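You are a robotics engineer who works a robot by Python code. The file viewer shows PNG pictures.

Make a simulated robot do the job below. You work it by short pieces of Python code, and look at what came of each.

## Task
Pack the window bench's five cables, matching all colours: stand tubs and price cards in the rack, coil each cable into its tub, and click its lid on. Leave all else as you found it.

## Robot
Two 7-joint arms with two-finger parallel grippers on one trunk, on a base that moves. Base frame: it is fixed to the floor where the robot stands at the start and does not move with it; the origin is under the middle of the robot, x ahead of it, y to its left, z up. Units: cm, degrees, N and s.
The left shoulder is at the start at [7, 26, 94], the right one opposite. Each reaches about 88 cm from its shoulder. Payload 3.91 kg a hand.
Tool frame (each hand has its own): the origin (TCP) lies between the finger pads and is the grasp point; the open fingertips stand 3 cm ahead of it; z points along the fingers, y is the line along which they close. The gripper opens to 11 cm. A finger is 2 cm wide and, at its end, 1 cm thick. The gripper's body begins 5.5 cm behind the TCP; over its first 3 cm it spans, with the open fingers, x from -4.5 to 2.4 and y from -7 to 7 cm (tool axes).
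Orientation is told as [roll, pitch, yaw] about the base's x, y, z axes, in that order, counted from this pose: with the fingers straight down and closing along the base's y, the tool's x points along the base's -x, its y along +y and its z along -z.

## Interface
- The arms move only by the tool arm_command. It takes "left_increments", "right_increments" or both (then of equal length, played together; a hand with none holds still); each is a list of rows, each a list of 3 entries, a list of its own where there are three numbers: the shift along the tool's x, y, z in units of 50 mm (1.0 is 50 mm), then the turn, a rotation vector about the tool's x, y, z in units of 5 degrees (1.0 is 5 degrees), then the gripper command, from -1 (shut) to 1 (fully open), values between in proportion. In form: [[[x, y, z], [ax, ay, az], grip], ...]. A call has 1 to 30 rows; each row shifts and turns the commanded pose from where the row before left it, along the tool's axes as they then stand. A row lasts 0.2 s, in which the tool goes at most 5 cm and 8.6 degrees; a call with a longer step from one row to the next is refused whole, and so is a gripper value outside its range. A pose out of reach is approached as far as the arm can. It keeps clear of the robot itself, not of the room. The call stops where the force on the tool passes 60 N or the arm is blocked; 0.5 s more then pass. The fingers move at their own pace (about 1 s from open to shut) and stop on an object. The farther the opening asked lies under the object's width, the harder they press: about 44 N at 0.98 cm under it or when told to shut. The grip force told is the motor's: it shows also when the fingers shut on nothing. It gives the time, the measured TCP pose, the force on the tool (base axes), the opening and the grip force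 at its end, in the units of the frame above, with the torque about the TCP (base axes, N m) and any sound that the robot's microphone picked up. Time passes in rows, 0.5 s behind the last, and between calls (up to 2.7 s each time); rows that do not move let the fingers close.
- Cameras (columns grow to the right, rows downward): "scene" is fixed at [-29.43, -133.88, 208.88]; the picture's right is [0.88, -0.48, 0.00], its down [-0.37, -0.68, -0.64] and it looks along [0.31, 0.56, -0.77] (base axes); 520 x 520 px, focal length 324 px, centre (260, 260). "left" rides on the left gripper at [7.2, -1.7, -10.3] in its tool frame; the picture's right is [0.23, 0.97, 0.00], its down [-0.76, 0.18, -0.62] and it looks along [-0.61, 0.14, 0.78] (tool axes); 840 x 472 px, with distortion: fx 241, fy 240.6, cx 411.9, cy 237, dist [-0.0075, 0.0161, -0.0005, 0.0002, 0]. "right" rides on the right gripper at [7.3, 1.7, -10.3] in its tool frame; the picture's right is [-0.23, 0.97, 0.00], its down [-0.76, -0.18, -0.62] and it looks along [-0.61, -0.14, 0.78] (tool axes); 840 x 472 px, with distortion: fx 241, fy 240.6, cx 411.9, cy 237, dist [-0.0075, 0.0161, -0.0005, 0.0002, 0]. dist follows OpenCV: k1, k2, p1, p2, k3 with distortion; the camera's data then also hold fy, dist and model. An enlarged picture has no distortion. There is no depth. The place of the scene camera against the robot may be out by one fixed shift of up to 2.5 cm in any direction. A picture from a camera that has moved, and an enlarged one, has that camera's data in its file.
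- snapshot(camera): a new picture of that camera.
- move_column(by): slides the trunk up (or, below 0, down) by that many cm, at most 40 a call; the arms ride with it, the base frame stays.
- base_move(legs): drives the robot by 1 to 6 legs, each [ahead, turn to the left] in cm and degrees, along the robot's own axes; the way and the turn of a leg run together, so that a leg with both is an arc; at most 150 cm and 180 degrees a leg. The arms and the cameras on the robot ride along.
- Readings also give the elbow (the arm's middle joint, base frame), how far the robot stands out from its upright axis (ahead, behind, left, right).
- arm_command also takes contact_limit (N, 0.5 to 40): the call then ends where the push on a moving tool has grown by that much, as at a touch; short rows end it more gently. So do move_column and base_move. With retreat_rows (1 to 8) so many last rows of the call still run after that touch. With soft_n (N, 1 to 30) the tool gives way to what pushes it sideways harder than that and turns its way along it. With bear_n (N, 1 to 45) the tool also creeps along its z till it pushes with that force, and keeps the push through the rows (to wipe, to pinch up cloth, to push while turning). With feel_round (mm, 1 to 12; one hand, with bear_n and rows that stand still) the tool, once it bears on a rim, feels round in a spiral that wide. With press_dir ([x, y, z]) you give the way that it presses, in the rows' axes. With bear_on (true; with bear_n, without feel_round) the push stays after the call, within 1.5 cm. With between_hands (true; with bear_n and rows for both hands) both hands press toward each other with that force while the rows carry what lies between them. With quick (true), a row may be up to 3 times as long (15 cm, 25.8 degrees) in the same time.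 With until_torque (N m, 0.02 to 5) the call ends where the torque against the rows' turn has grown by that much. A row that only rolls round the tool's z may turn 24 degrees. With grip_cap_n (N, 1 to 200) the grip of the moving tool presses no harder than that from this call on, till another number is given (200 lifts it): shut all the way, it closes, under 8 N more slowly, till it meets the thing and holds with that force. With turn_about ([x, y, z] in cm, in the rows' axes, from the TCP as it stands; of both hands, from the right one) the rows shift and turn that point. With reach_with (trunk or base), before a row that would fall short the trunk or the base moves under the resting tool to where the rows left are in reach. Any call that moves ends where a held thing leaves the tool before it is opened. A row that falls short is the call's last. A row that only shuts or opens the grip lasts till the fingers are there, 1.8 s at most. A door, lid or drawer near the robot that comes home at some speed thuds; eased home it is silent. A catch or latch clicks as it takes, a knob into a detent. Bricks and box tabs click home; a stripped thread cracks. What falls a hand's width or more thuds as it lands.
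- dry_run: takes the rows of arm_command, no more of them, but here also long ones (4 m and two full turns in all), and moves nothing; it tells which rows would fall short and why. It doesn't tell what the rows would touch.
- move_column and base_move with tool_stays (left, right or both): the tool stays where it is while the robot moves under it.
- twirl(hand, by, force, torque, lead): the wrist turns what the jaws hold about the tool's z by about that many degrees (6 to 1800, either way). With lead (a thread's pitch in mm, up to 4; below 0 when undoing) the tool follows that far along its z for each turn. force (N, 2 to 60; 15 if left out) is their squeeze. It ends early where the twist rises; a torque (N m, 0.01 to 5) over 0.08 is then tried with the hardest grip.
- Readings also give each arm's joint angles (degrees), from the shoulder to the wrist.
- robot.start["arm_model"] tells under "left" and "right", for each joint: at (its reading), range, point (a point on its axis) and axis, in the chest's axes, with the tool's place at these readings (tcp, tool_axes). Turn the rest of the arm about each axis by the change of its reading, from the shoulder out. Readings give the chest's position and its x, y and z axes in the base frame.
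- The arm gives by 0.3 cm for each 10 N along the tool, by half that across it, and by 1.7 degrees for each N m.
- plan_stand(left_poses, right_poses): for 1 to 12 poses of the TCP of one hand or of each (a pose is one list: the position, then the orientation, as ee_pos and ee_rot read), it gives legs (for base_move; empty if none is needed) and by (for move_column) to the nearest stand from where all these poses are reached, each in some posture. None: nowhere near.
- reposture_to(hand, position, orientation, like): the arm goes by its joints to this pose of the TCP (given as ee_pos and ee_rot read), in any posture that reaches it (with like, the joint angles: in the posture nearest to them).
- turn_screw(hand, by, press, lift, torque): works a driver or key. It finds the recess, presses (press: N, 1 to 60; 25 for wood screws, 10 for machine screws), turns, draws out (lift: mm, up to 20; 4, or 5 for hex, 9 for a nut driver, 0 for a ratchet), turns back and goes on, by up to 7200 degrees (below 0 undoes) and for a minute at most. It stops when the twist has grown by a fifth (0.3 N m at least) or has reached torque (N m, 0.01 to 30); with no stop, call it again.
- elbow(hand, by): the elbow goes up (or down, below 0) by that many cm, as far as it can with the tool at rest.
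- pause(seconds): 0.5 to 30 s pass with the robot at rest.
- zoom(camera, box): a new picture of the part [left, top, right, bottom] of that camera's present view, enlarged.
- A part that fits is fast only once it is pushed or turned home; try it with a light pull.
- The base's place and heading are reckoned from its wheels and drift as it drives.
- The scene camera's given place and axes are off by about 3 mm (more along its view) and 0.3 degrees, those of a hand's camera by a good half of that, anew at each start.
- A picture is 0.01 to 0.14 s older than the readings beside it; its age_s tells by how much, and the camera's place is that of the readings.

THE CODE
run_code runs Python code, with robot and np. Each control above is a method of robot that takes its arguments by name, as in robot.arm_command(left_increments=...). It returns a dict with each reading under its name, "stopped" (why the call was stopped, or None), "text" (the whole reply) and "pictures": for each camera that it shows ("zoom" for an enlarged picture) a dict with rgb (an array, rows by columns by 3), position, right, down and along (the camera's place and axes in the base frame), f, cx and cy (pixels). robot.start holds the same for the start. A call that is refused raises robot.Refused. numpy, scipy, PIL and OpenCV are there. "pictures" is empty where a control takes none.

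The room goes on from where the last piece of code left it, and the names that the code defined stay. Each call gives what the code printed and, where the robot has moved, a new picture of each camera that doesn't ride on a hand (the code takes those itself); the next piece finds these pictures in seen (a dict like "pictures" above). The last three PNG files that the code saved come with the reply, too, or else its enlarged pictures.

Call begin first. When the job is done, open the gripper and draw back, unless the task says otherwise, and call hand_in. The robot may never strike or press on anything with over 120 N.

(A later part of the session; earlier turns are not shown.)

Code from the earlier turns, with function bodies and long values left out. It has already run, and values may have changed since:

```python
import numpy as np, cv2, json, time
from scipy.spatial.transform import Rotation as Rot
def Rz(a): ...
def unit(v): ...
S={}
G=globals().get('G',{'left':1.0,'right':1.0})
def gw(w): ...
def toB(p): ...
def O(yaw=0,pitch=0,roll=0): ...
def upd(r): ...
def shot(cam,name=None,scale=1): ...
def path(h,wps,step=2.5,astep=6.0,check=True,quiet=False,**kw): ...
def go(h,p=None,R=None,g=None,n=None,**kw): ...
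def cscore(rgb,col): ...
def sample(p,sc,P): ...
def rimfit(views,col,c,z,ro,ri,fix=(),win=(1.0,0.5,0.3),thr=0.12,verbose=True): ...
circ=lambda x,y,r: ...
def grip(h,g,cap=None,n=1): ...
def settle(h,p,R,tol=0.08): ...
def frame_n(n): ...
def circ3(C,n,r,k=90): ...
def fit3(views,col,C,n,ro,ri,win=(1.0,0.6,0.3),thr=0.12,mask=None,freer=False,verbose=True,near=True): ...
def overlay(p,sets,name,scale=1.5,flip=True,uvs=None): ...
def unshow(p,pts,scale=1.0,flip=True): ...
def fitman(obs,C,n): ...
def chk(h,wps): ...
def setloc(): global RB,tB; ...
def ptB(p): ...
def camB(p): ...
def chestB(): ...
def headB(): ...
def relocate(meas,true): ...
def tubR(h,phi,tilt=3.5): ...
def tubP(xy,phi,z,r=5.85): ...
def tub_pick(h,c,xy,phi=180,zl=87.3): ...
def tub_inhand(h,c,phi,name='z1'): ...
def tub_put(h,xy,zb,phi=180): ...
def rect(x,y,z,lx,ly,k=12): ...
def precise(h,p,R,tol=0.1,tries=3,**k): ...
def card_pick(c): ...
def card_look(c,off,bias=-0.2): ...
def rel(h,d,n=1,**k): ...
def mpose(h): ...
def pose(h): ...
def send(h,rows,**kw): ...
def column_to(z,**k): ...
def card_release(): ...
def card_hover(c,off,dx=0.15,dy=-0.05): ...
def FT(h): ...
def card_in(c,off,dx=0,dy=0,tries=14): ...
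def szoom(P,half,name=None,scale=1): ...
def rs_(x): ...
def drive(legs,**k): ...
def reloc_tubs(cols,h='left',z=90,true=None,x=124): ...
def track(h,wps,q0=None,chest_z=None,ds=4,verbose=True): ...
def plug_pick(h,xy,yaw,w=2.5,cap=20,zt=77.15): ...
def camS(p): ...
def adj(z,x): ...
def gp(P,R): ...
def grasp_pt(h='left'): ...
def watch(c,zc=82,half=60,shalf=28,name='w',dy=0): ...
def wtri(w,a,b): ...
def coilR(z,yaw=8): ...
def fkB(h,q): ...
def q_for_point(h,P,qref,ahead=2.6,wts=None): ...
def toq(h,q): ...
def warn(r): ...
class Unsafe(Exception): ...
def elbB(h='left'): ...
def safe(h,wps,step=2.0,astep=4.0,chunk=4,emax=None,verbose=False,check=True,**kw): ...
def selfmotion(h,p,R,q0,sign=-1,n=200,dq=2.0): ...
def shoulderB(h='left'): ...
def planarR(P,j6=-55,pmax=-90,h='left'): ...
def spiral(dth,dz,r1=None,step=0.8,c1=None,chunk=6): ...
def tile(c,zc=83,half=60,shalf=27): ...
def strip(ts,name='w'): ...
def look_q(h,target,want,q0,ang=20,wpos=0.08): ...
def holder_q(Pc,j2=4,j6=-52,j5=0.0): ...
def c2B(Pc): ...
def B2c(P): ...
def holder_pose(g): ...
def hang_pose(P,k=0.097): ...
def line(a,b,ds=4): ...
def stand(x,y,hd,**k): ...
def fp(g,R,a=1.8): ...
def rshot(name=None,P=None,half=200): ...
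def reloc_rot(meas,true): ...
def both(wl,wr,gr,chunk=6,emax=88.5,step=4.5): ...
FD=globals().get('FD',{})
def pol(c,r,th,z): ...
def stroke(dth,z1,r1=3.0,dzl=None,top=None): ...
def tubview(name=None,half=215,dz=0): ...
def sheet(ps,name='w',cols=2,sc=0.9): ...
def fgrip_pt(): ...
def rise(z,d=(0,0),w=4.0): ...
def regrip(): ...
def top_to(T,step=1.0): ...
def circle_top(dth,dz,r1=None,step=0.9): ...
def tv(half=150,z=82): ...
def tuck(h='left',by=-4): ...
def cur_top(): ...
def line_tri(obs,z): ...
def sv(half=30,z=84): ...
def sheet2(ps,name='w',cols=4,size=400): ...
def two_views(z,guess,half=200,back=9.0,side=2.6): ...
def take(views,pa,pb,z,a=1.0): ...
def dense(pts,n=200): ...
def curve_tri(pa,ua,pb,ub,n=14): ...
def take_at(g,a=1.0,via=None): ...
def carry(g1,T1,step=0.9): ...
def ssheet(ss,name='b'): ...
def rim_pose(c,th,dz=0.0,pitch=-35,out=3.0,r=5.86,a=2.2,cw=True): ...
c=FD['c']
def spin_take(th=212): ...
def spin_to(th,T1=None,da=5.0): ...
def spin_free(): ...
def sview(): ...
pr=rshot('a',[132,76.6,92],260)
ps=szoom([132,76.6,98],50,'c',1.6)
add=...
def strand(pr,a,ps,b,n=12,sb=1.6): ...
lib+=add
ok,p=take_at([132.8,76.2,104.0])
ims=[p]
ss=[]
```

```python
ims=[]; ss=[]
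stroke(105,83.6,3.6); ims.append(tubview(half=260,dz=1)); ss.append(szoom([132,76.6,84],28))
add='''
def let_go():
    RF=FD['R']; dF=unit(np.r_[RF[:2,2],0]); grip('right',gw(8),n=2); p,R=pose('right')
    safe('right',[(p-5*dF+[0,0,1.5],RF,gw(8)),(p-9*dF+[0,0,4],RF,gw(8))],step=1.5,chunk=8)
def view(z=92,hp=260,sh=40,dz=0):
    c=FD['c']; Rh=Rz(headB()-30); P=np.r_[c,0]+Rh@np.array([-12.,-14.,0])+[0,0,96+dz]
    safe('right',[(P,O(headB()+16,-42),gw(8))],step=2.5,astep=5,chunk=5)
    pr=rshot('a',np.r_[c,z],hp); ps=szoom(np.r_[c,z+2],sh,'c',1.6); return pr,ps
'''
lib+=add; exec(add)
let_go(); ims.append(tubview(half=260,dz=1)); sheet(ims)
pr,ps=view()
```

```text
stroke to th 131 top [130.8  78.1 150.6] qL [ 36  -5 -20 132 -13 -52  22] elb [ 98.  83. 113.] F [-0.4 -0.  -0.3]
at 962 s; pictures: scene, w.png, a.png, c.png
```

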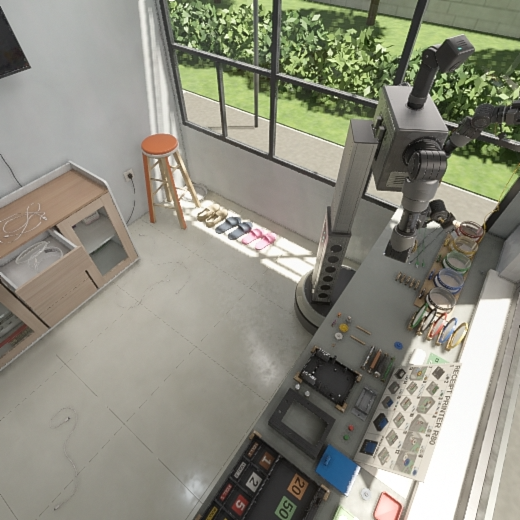

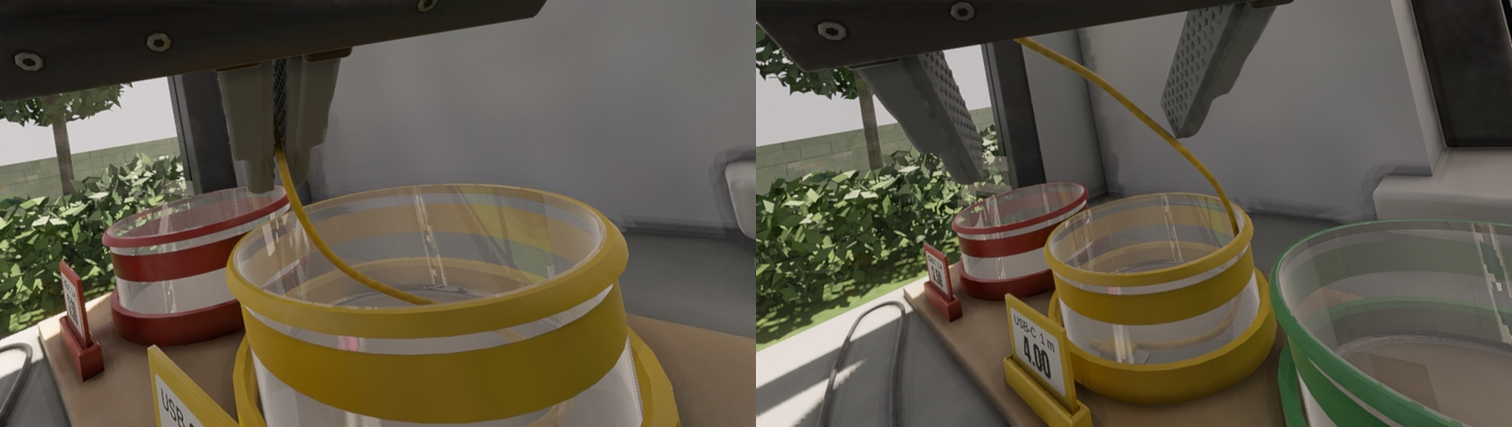

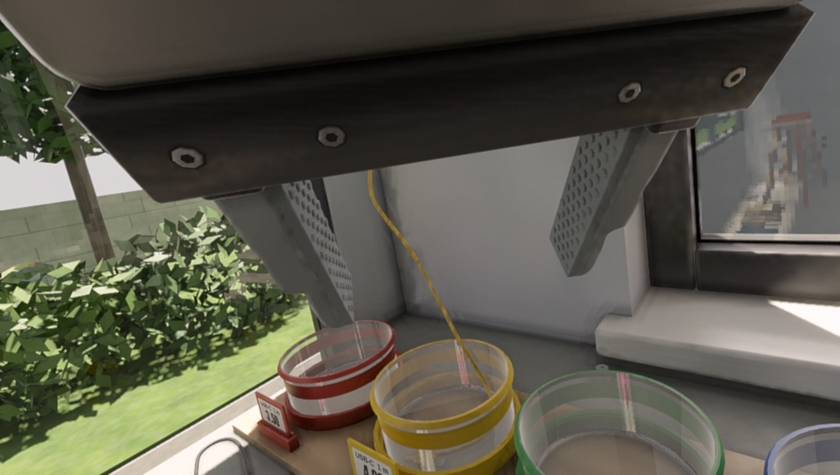

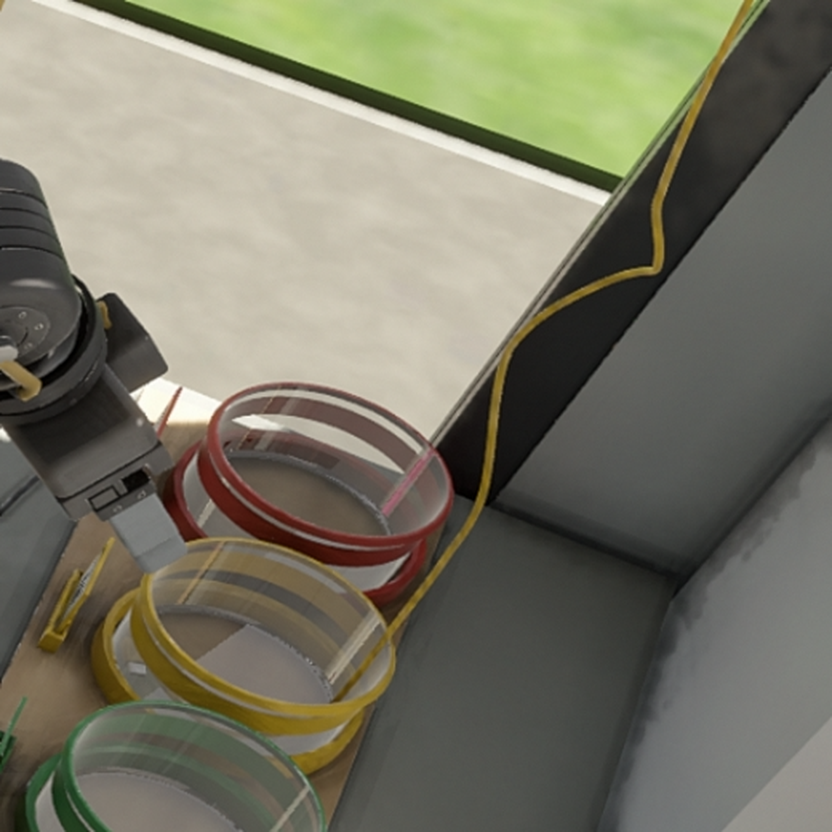

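```python
add='''
def rim_pose(c,th,dz=0.0,pitch=-40,out=0.0,r=5.84,a=2.3,cw=True):
    th0=th; R=O(th-90 if cw else th-270,pitch); t=np.array([-np.sin(np.radians(th)),np.cos(np.radians(th)),0])
    R=Rot.from_rotvec(t*np.radians(out)).as_matrix()@R
    return pol(c,r,th,79.9+dz)-a*R[:,2],R
def spin_take(th):
    c=FD['c']; t0=FD.get('pth',th); n=max(1,int(np.ceil(abs(th-t0)/8)))
    if abs(th-t0)>1: path('right',[(*rim_pose(c,t,dz=2.0),gw(1.8)) for t in np.linspace(t0,th,n+1)[1:]],step=3,astep=8.4)
    FD['pth']=th; r=go('right',*rim_pose(c,th,dz=0),step=0.7)
    F=FT('right')[0]
    if np.linalg.norm(F)>4: go('right',*rim_pose(c,th,dz=2)); raise Unsafe('landed %s'%F)
    grip('right',gw(0.5),cap=8,n=2); w=S['right_gripper_width']
    if not 0.55<w<0.9: print('   pinch width',w)
def spin(n,last=67):
    c=FD['c']; a=headB()+182; ims=[]
    safe('right',[(*rim_pose(c,a-25,dz=6,r=13),gw(1.8)),(*rim_pose(c,a,dz=4,r=8),gw(1.8)),(*rim_pose(c,a,dz=2.0),gw(1.8))],step=2.5,astep=6,chunk=5); FD['pth']=a
    for i in range(n):
        spin_take(a)
        if i==0: ims.append(sview())
        spin_to(a-(last if i==n-1 else 67)); ims.append(sview()); spin_free()
    return ims
def spin_out():
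    c=FD['c']; a=headB()+182; t=FD['pth']; t1=max(t,a-47)
    safe('right',[rim_pose(c,t,dz=2.5,r=7.5),rim_pose(c,t1,dz=3,r=11),rim_pose(c,t1+5,dz=6,r=17)],step=2,astep=5,chunk=6)
'''
lib+=add; exec(add)
top_to([131,76.3,153.5])
FD['spun']=0
ims=spin(2); sheet(ims); ps=szoom([132,76.6,90],34,'b',1.6)
```

```text
spun 67.0 top [131.   76.3 153.5] F [-0.5 -0.3  1.4] w 0.59 elbL [100.  83. 115.] elbR [109.  42. 108.]
spun 133.99999999999997 top [131.   76.3 153.5] F [-0.6 -0.  -0.1] w 0.62 elbL [100.  83. 115.] elbR [109.  42. 108.]
at 992 s; pictures: scene, w.png, b.png
```

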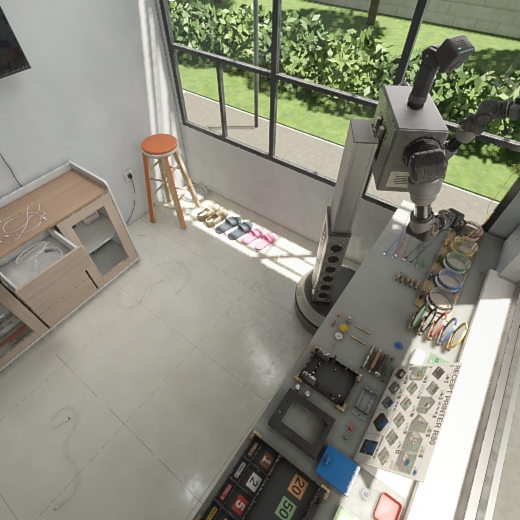

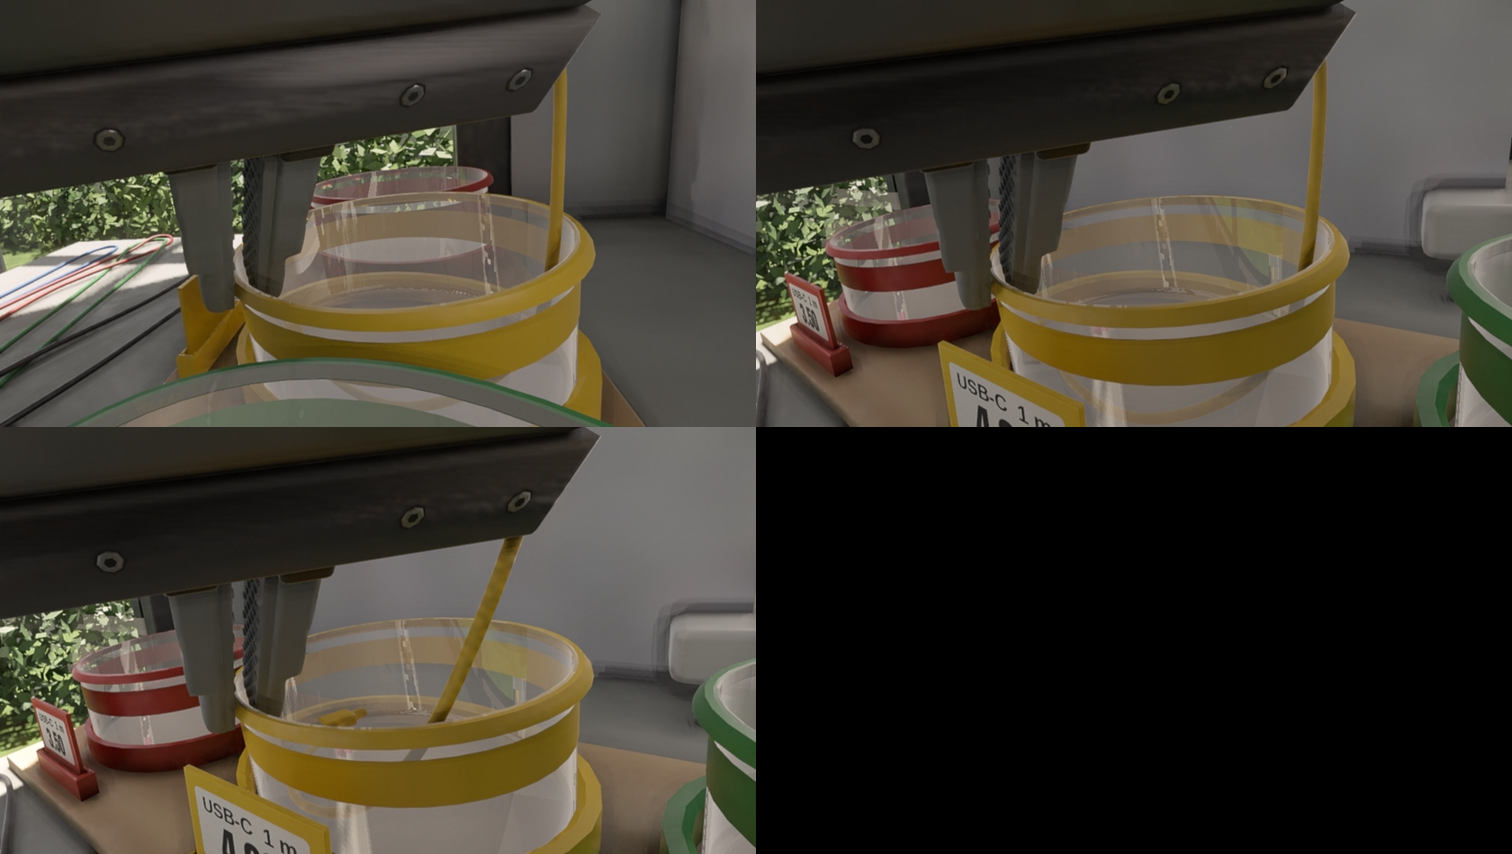

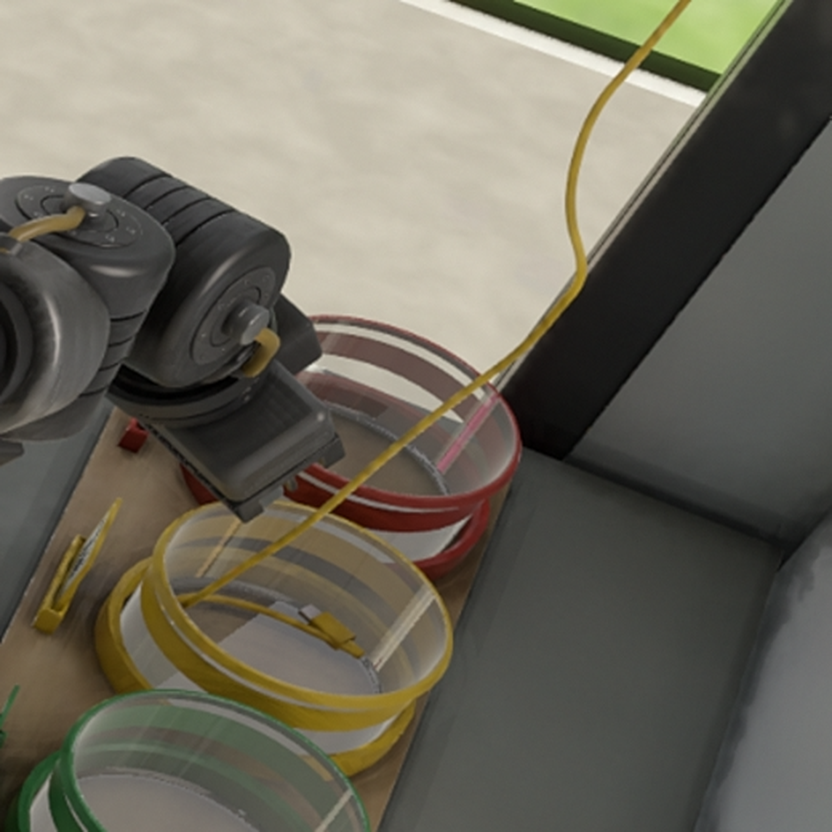

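```python
spin_out(); pr,ps=view()
```

```text
at 998 s; pictures: scene, a.png, c.png
```

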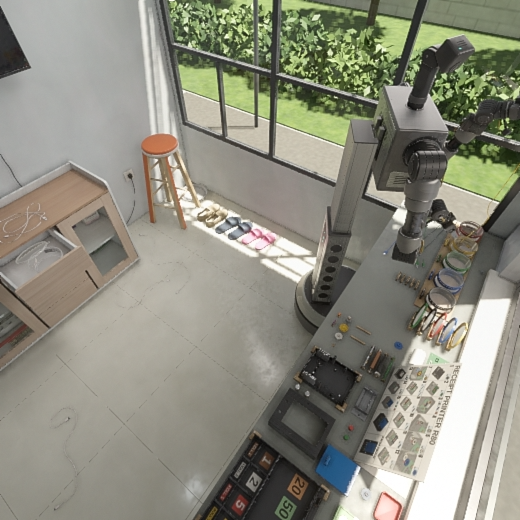

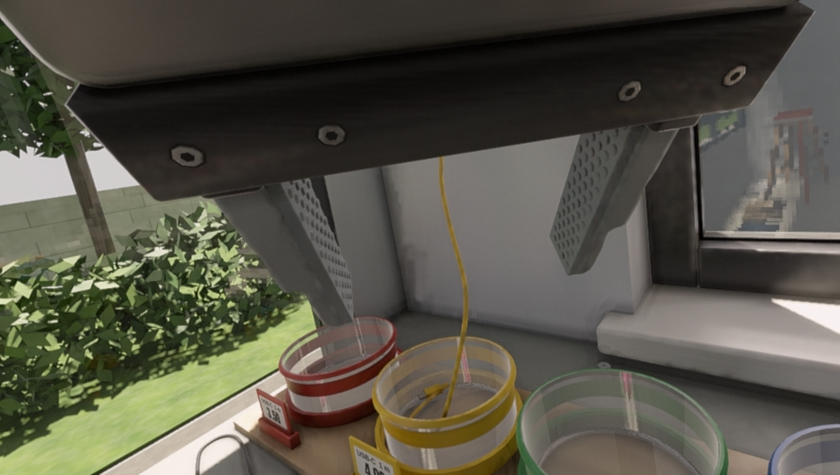

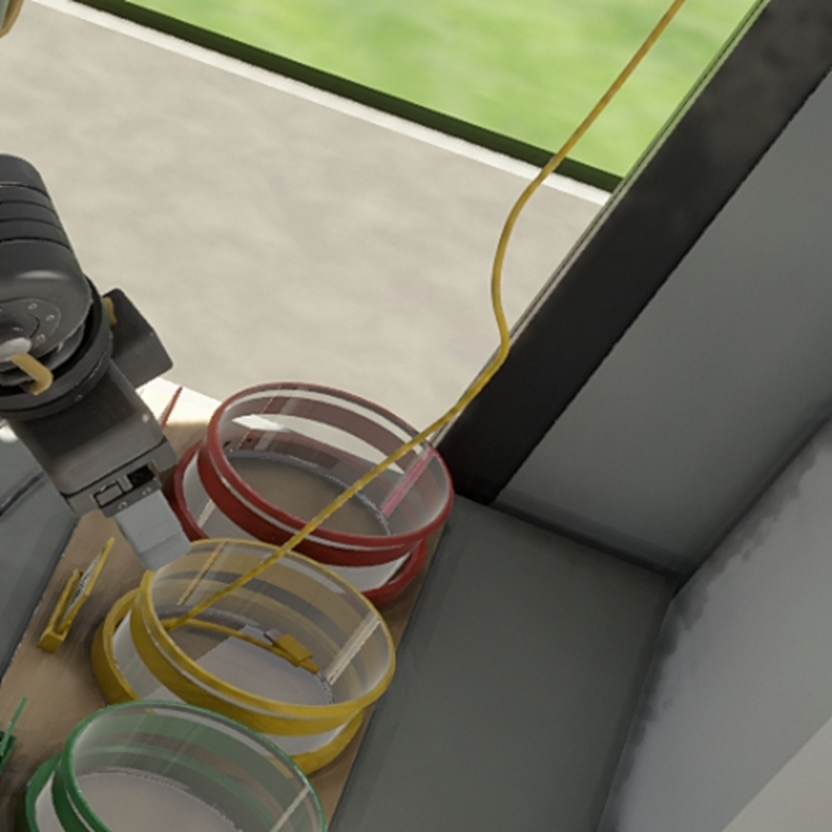

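```python
cv=strand(pr,[(445,415),(453,385),(462,340),(466,300),(460,260),(449,220),(443,185),(441,160)],ps,[(170,626),(220,594),(280,552),(340,502),(400,453),(455,412),(490,372),(505,345),(496,300),(500,255),(520,205),(560,157),(620,80),(680,3)])
```

```text
[[128.   72.7  80.2   0.1   0.    5.6 223.6]
 [128.4  72.1  81.9   0.    1.9   5.8 230.5]
 [128.7  71.6  83.6   0.    3.7   6.  236.4]
 [129.1  71.2  85.2   0.    5.4   6.2 241.4]
 [129.5  70.9  86.8   0.1   7.1   6.3 246.1]
 [129.8  70.7  88.4   0.1   8.7   6.3 249.3]
 [130.3  70.9  89.9   0.1  10.3   6.  252.4]
 [130.8  71.5  91.4   0.   12.    5.3 255.5]
 [131.3  72.2  92.9   0.1  13.7   4.5 260.2]
 [131.8  72.7  94.4   0.1  15.4   3.9 265.6]
 [132.5  73.3  96.1   0.   17.3   3.3 277.9]
 [132.9  73.4  97.8   0.   19.    3.3 284.6]]
at 998 s; pictures: none, as the robot has not moved
```

```python
ok,p=take_at([132.9,73.6,100.0]); ims=[p]; ss=[]
if ok:
    stroke(55,98.5,3.7); ss.append(szoom([132,76.6,84],28))
    stroke(70,92.0,3.7); ims.append(tubview(half=260,dz=3)); ss.append(szoom([132,76.6,84],28))
    stroke(55,87.5,3.6); ims.append(tubview(half=260,dz=1)); ss.append(szoom([132,76.6,84],28))
sheet(ims); ssheet(ss)
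```

```text
w 0.29
stroke to th 342 top [134.  76. 152.] qL [ 41  -6 -22 126 -14 -52  26] elb [101.  83. 116.] F [-0.1 -0.4  0.5]
stroke to th 52 top [133.3  78.2 145.5] qL [ 33  -4 -22 127 -12 -51  20] elb [ 97.  82. 113.] F [ 0.2 -0.4 -0.6]
stroke to th 106 top [131.5  78.5 141. ] qL [ 26  -3 -23 130 -11 -52  18] elb [ 93.  81. 110.] F [-0.4  0.4  0. ]
at 1013 s; pictures: scene, w.png, b.png
```

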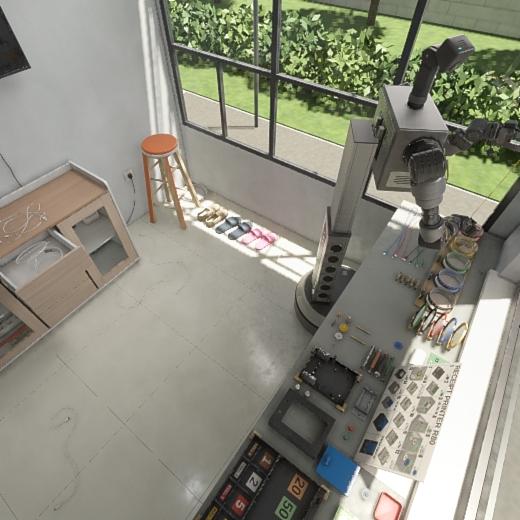

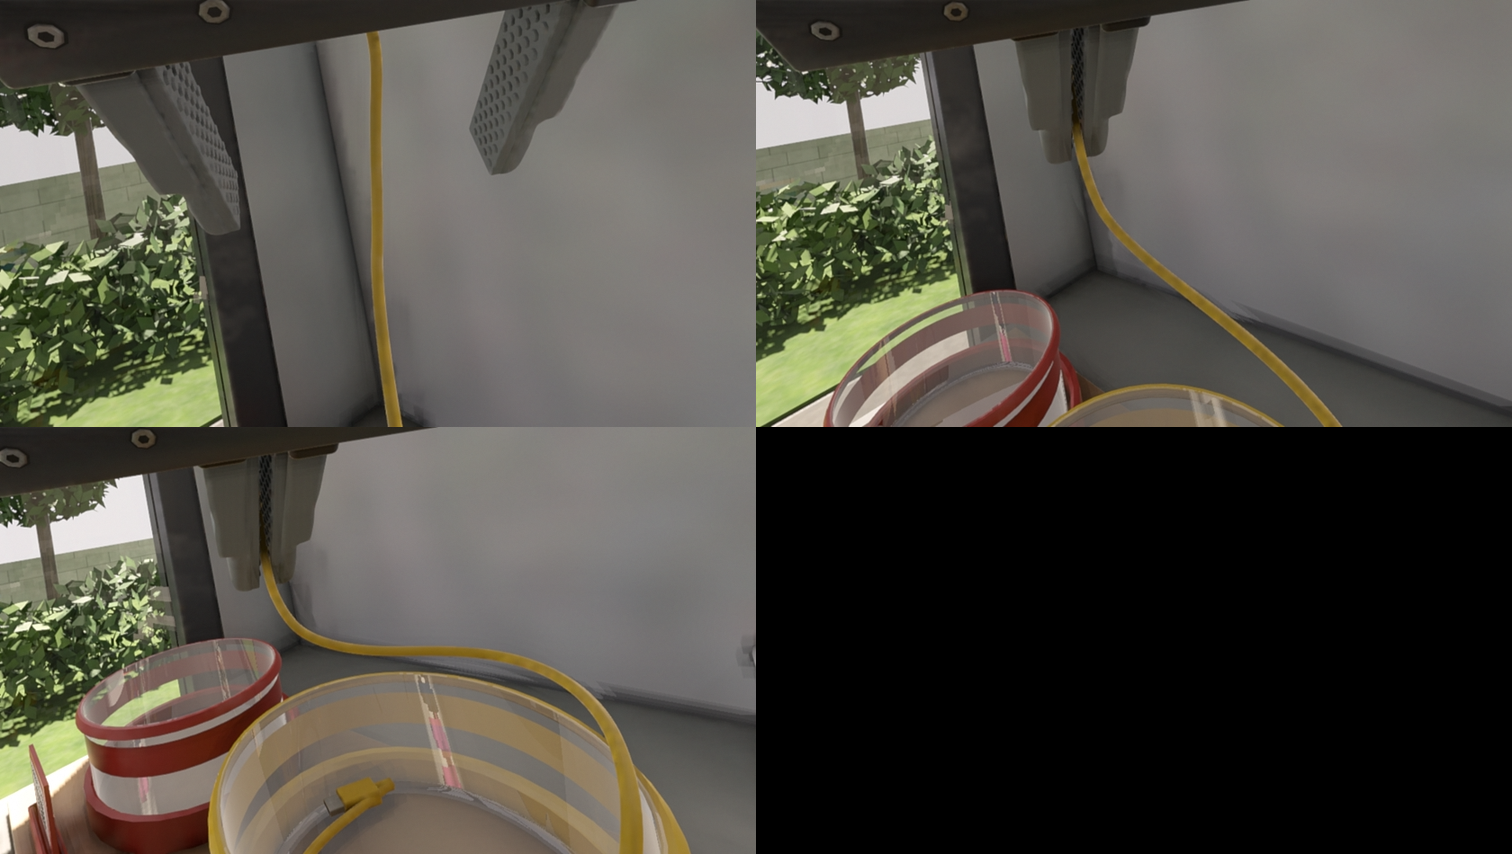

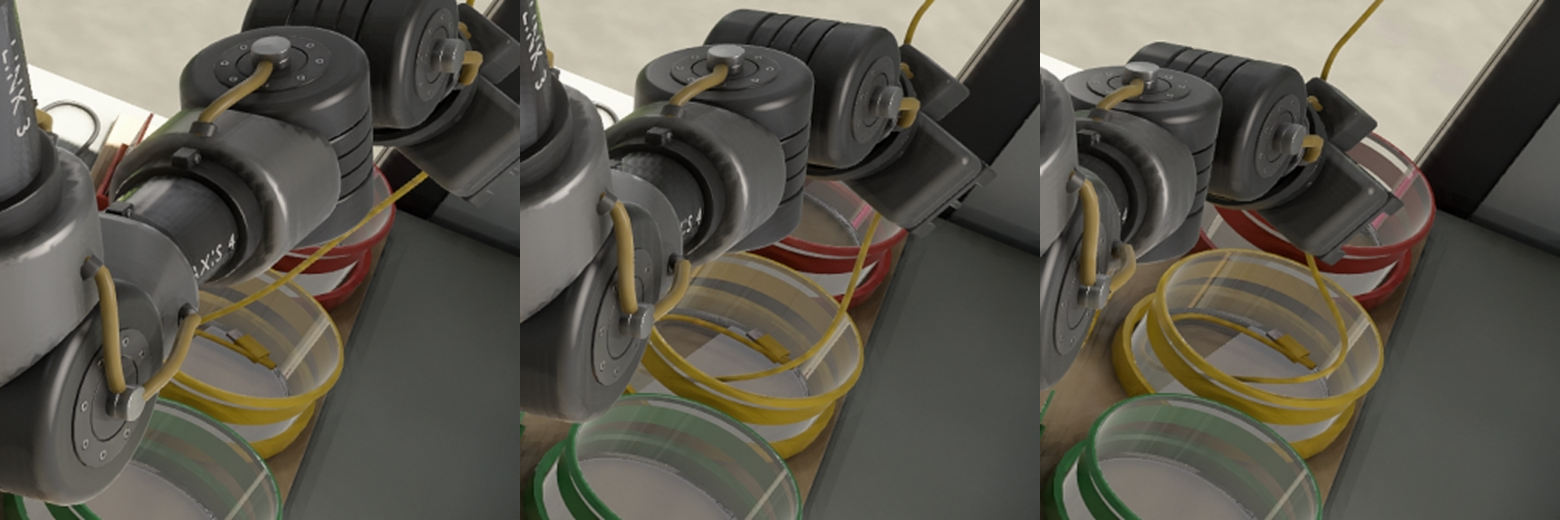

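```python
add='''
def stroke(dth,z1,r1=3.0,dzl=None,top=None,R1=None):
    """right hand carries the gripped strand round and down; the left hand follows down"""
    c=FD['c']; p,R0_=pose('right'); g0=p+FD['a']*R0_[:,2]; R1=FD['R'] if R1 is None else R1; rv=Rot.from_matrix(R0_.T@R1).as_rotvec()
    r0=np.hypot(*(g0[:2]-c)); th0=np.degrees(np.arctan2(g0[1]-c[1],g0[0]-c[0])); dz=g0[2]-z1
    dzl=dz if dzl is None else dzl
    n=int(np.ceil(max(np.hypot(dz,np.radians(dth)*r1)/0.9,abs(dzl)/0.9,np.degrees(np.linalg.norm(rv))/4,1))); wl=[]; wr=[]; T0=np.array(FD['top'],float)
    T1=np.r_[pol(c,FD.get('rtop',2.0),th0+dth,0)[:2] if top is None else top,T0[2]-dzl]
    for s in np.linspace(0,1,n+1)[1:]:
        R=R0_@Rot.from_rotvec(rv*s).as_matrix()
        wr.append((fp(pol(c,r0+(r1-r0)*s,th0+dth*s,g0[2]-dz*s),R,FD['a']),R)); wl.append(hang_pose(T0+(T1-T0)*s))
    both(wl,wr,G['right'],chunk=8); FD['top']=T1; FD['th']=th0+dth
    print('stroke to th',round(FD['th']%360),'z',z1,'top',T1.round(1),'elbL',elbB().round(0),'F',FT('right')[0].round(1))
'''
lib+=add; exec(add)
ims=[]; ss=[]
stroke(30,84.0,3.4); ims.append(tubview(half=260,dz=1)); ss.append(szoom([132,76.6,82],24))
stroke(20,81.5,3.2,R1=O(62,-40),dzl=2.0); ims.append(tubview(half=260,dz=1)); ss.append(szoom([132,76.6,82],24))
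sheet(ims); ssheet(ss)
```

```text
stroke to th 138 z 84.0 top [130.6  77.9 137.5] elbL [ 91.  80. 108.] F [-0.8  0.   0. ]
stroke to th 157 z 81.5 top [130.2  77.4 135.5] elbL [ 89.  79. 108.] F [-0.1  0.7  0.2]
at 1016 s; pictures: scene, w.png, b.png
```

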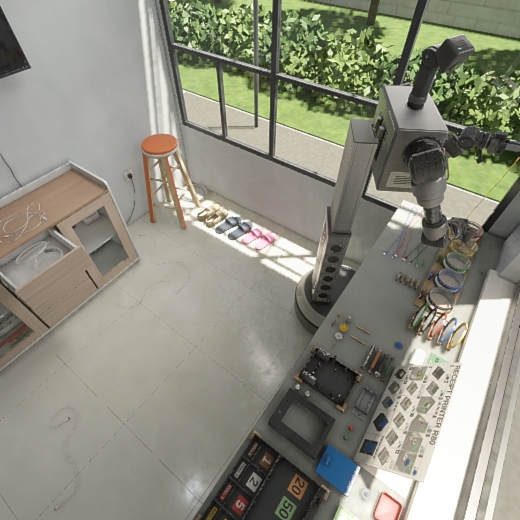

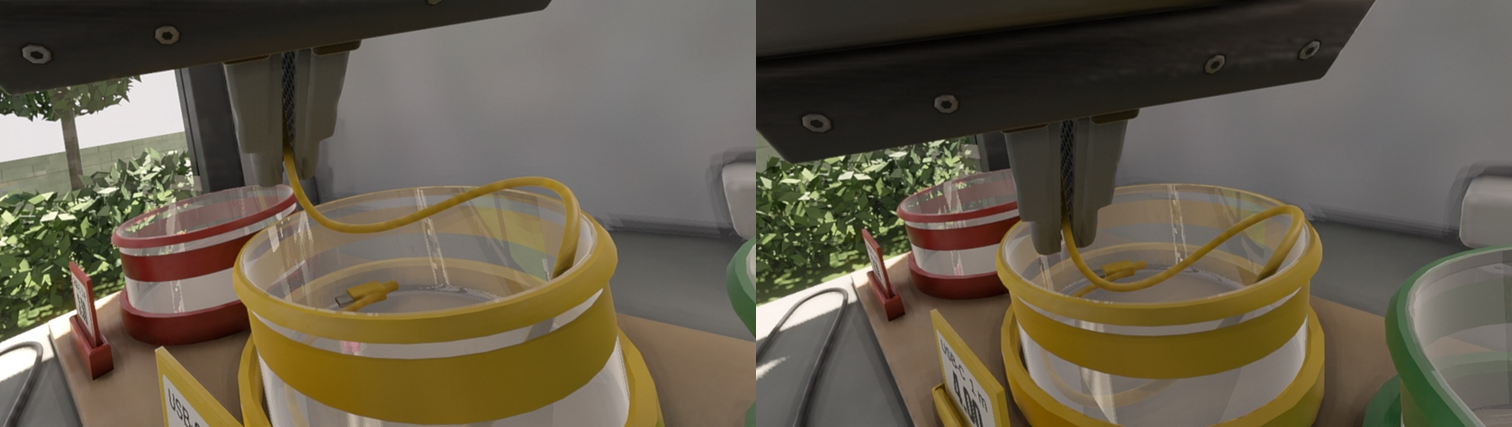

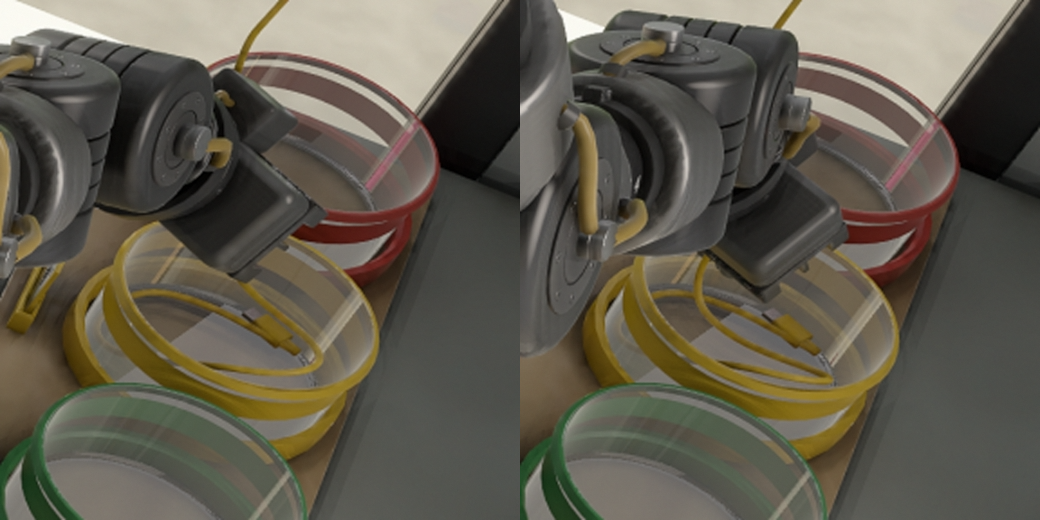

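```python
ims=[]
stroke(15,82.0,3.0,R1=O(85,-42),dzl=0); ims.append(tubview(half=260,dz=1))
grip('right',gw(3.5),n=2); ims.append(tubview(half=260,dz=1))
p,R=pose('right'); d=unit(np.r_[R[:2,2],0])
safe('right',[(p-2*d+[0,0,2.5],R,gw(4)),(p-6*d+[0,0,4],R,gw(7)),(p-10*d+[-3,0,7],O(70,-42),gw(8))],step=1.5,chunk=8); ims.append(tubview(half=260,dz=1))
sheet(ims); pr,ps=view()
```

```text
stroke to th 173 z 82.0 top [130.1  76.9 135.5] elbL [ 90.  79. 108.] F [-0.6  0.8 -1.1]
at 1024 s; pictures: scene, w.png, a.png, c.png
```

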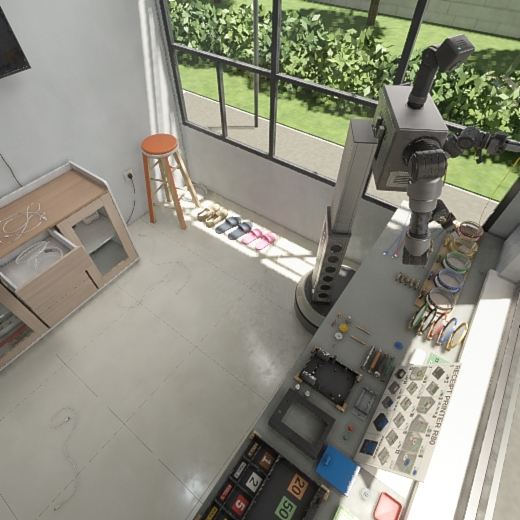

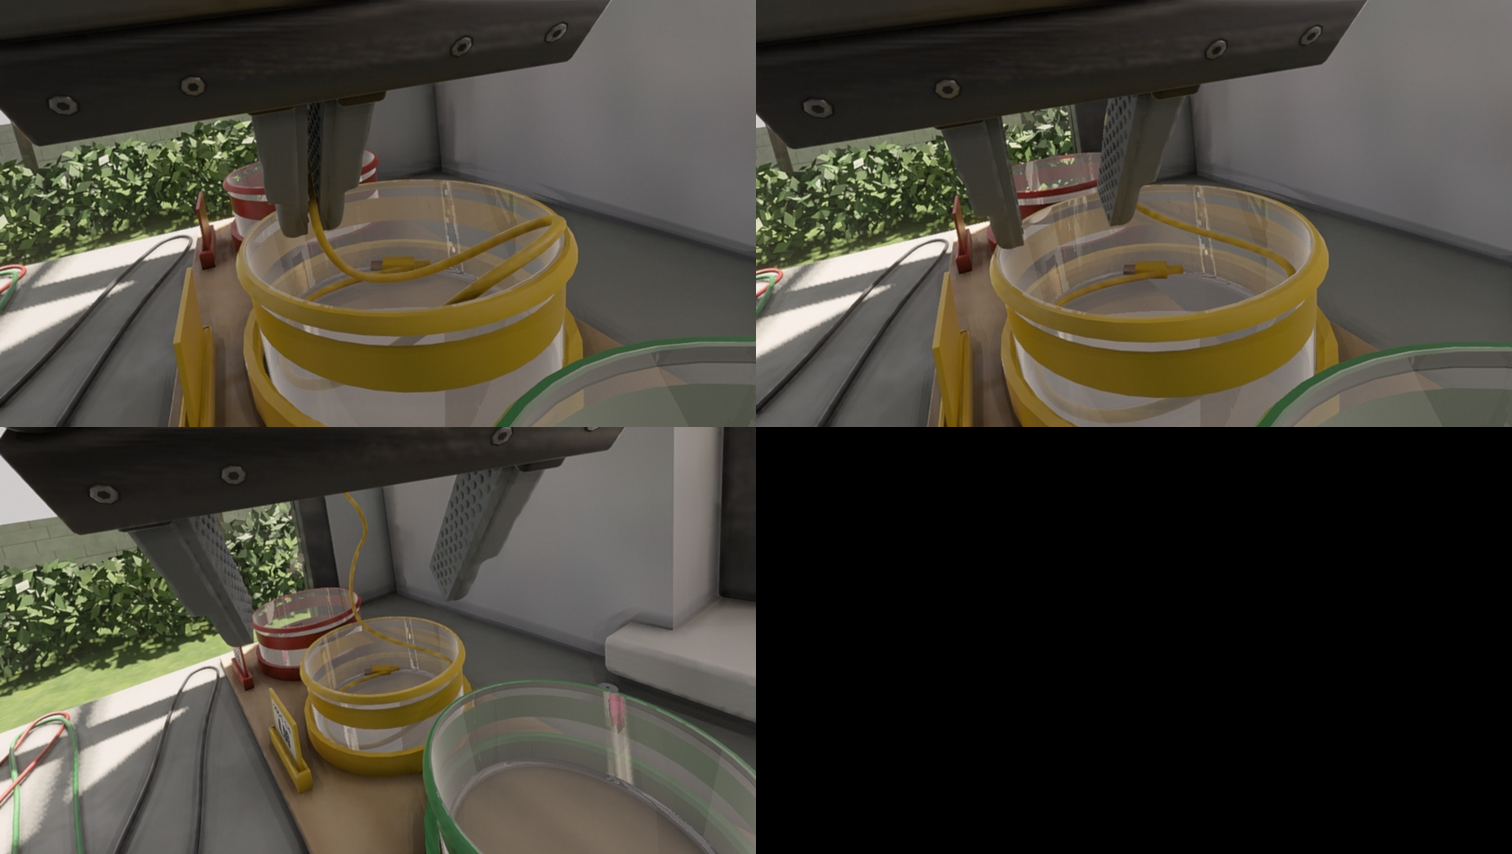

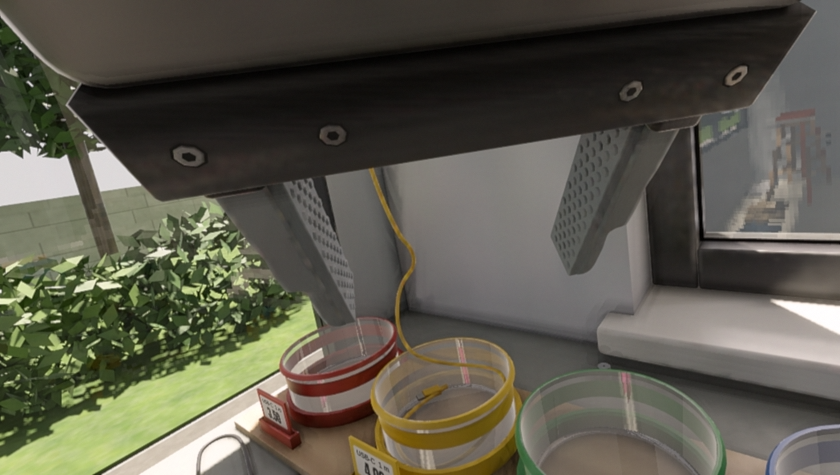

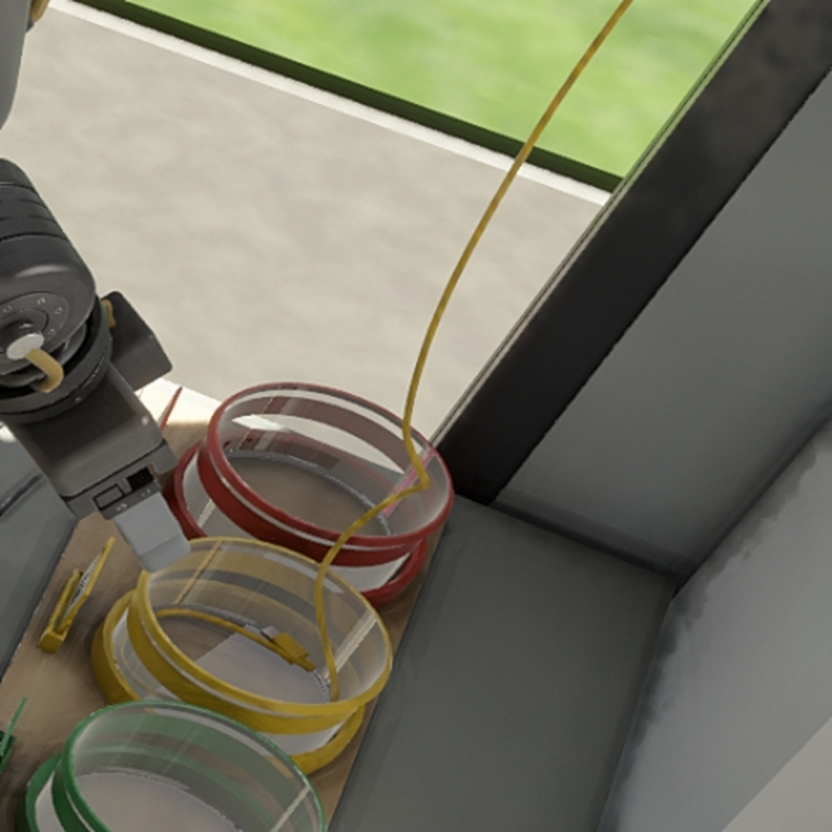

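```python
top_to([133,77.5,137])
ims=spin(3); sheet(ims); ps=szoom([132,76.6,88],30,'b',1.6)
```

```text
pinch width 0.48
spun 200.99999999999997 top [133.   77.5 137. ] F [-0.1 -0.5  1.6] w 0.51 elbL [ 93.  80. 109.] elbR [111.  41. 108.]
   pinch width 0.51
  path right stopped: stopped in row 3 (right hand): the held thing left the tool; the commanded pose is now the measured one err [ 0.95 -5.92 -0.27] 60.0
spun 268.0 top [133.   77.5 137. ] F [-0.4 -0.3  0. ] w 1.3 elbL [ 93.  80. 109.] elbR [123.  41. 113.]
spun 335.0 top [133.   77.5 137. ] F [-0.1 -0.8  1. ] w 0.66 elbL [ 93.  80. 109.] elbR [110.  41. 108.]
at 1064 s; pictures: scene, w.png, b.png
```

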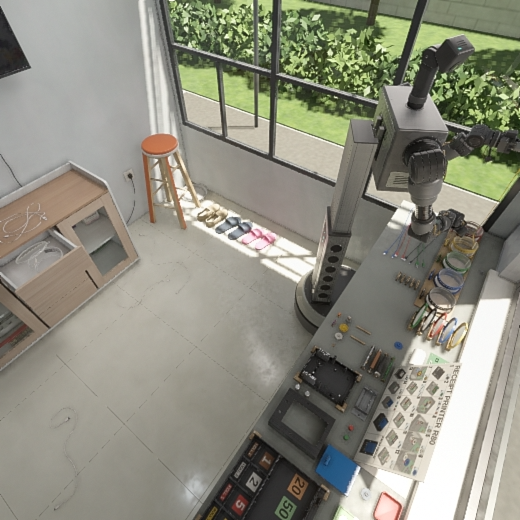

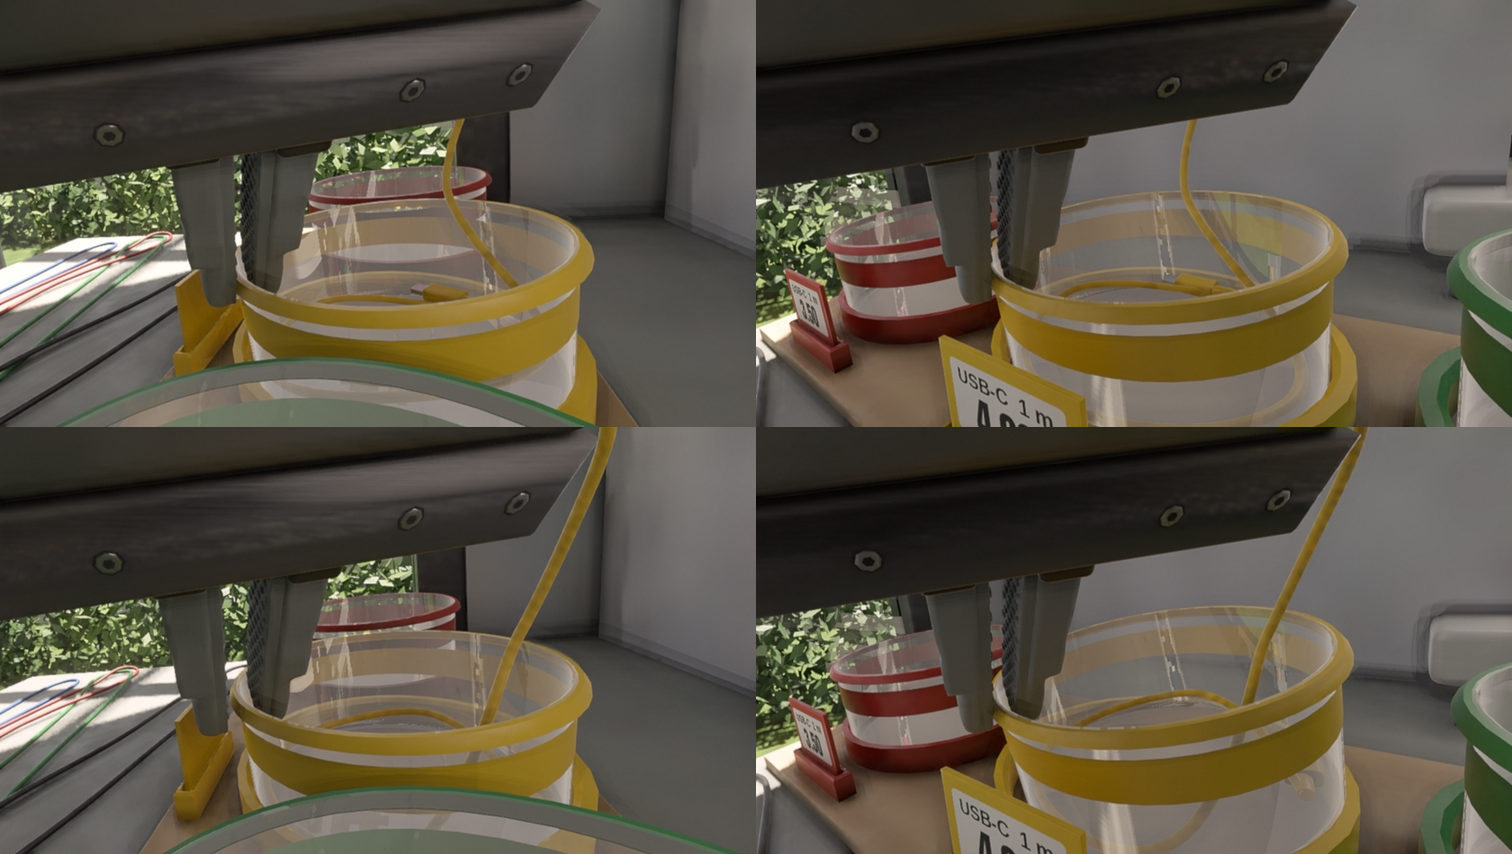

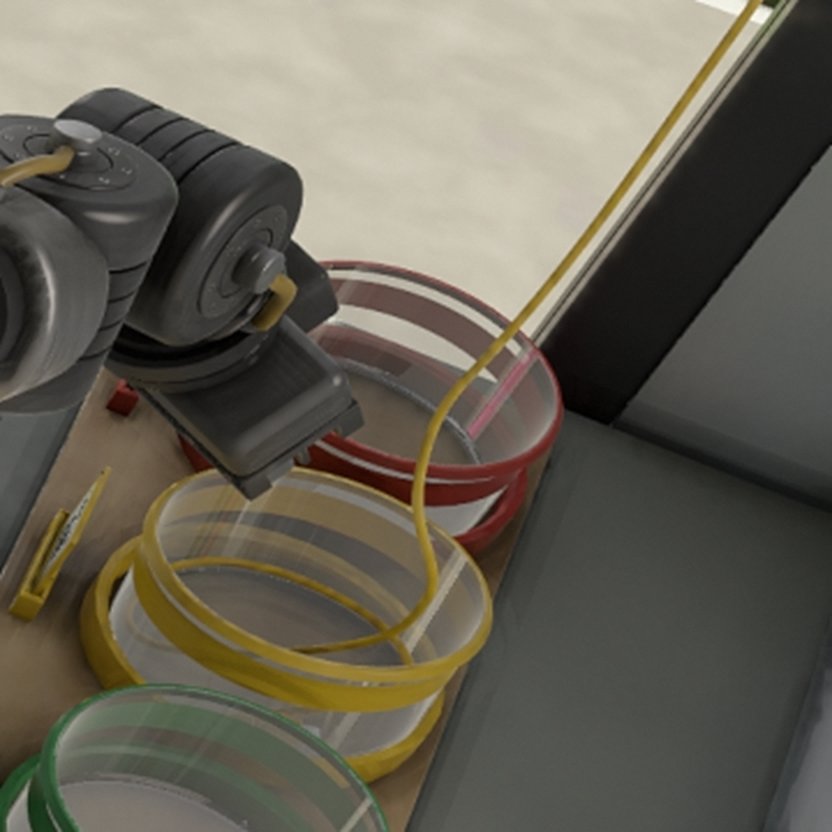

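```python
add='''
def spin_take(th):
    c=FD['c']; t0=FD.get('pth',th); n=max(1,int(np.ceil(abs(th-t0)/8)))
    if abs(th-t0)>1: path('right',[(*rim_pose(c,t,dz=2.0),gw(1.8)) for t in np.linspace(t0,th,n+1)[1:]],step=3,astep=8.4)
    FD['pth']=th; r=go('right',*rim_pose(c,th,dz=0),step=0.7)
    F=FT('right')[0]
    if np.linalg.norm(F)>4: go('right',*rim_pose(c,th,dz=2)); raise Unsafe('landed %s'%F)
    grip('right',gw(0.15),cap=10,n=2)
def spin_to(th,da=5.0):
    c=FD['c']; t0=FD['pth']; n=max(1,int(np.ceil(abs(th-t0)/da))); ss=np.linspace(0,1,n+1)[1:]
    r=path('right',[rim_pose(c,t0+(th-t0)*s) for s in ss],step=3,astep=8.4)
    if r['stopped']:
        p,R=pose('right'); g=p+2.3*R[:,2]; th=np.degrees(np.arctan2(g[1]-c[1],g[0]-c[0]))%360
    FD['pth']=th; FD['spun']=FD.get('spun',0)+t0-th; F=FT('right')[0]
    print('spun',round(FD['spun']),'F',F.round(1),'w',S['right_gripper_width'],'elbR',elbB('right').round(0))
    if np.linalg.norm(F)>8: raise Unsafe('force')
'''
lib+=add; exec(add)
spin_out(); pr,ps=view()
p0=shot('right'); f=rimfit([p0],'yellow',c,80.0,6.02,5.74,fix=('ri','ro'),win=(0.8,0.5,0.3))
```

```text
yellow {'x': 132.38, 'y': 77.45, 'z': 79.57, 'ro': 6.02, 'ri': 5.74} n [49] med 0.06
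at 1069 s; pictures: scene, a.png, c.png
```

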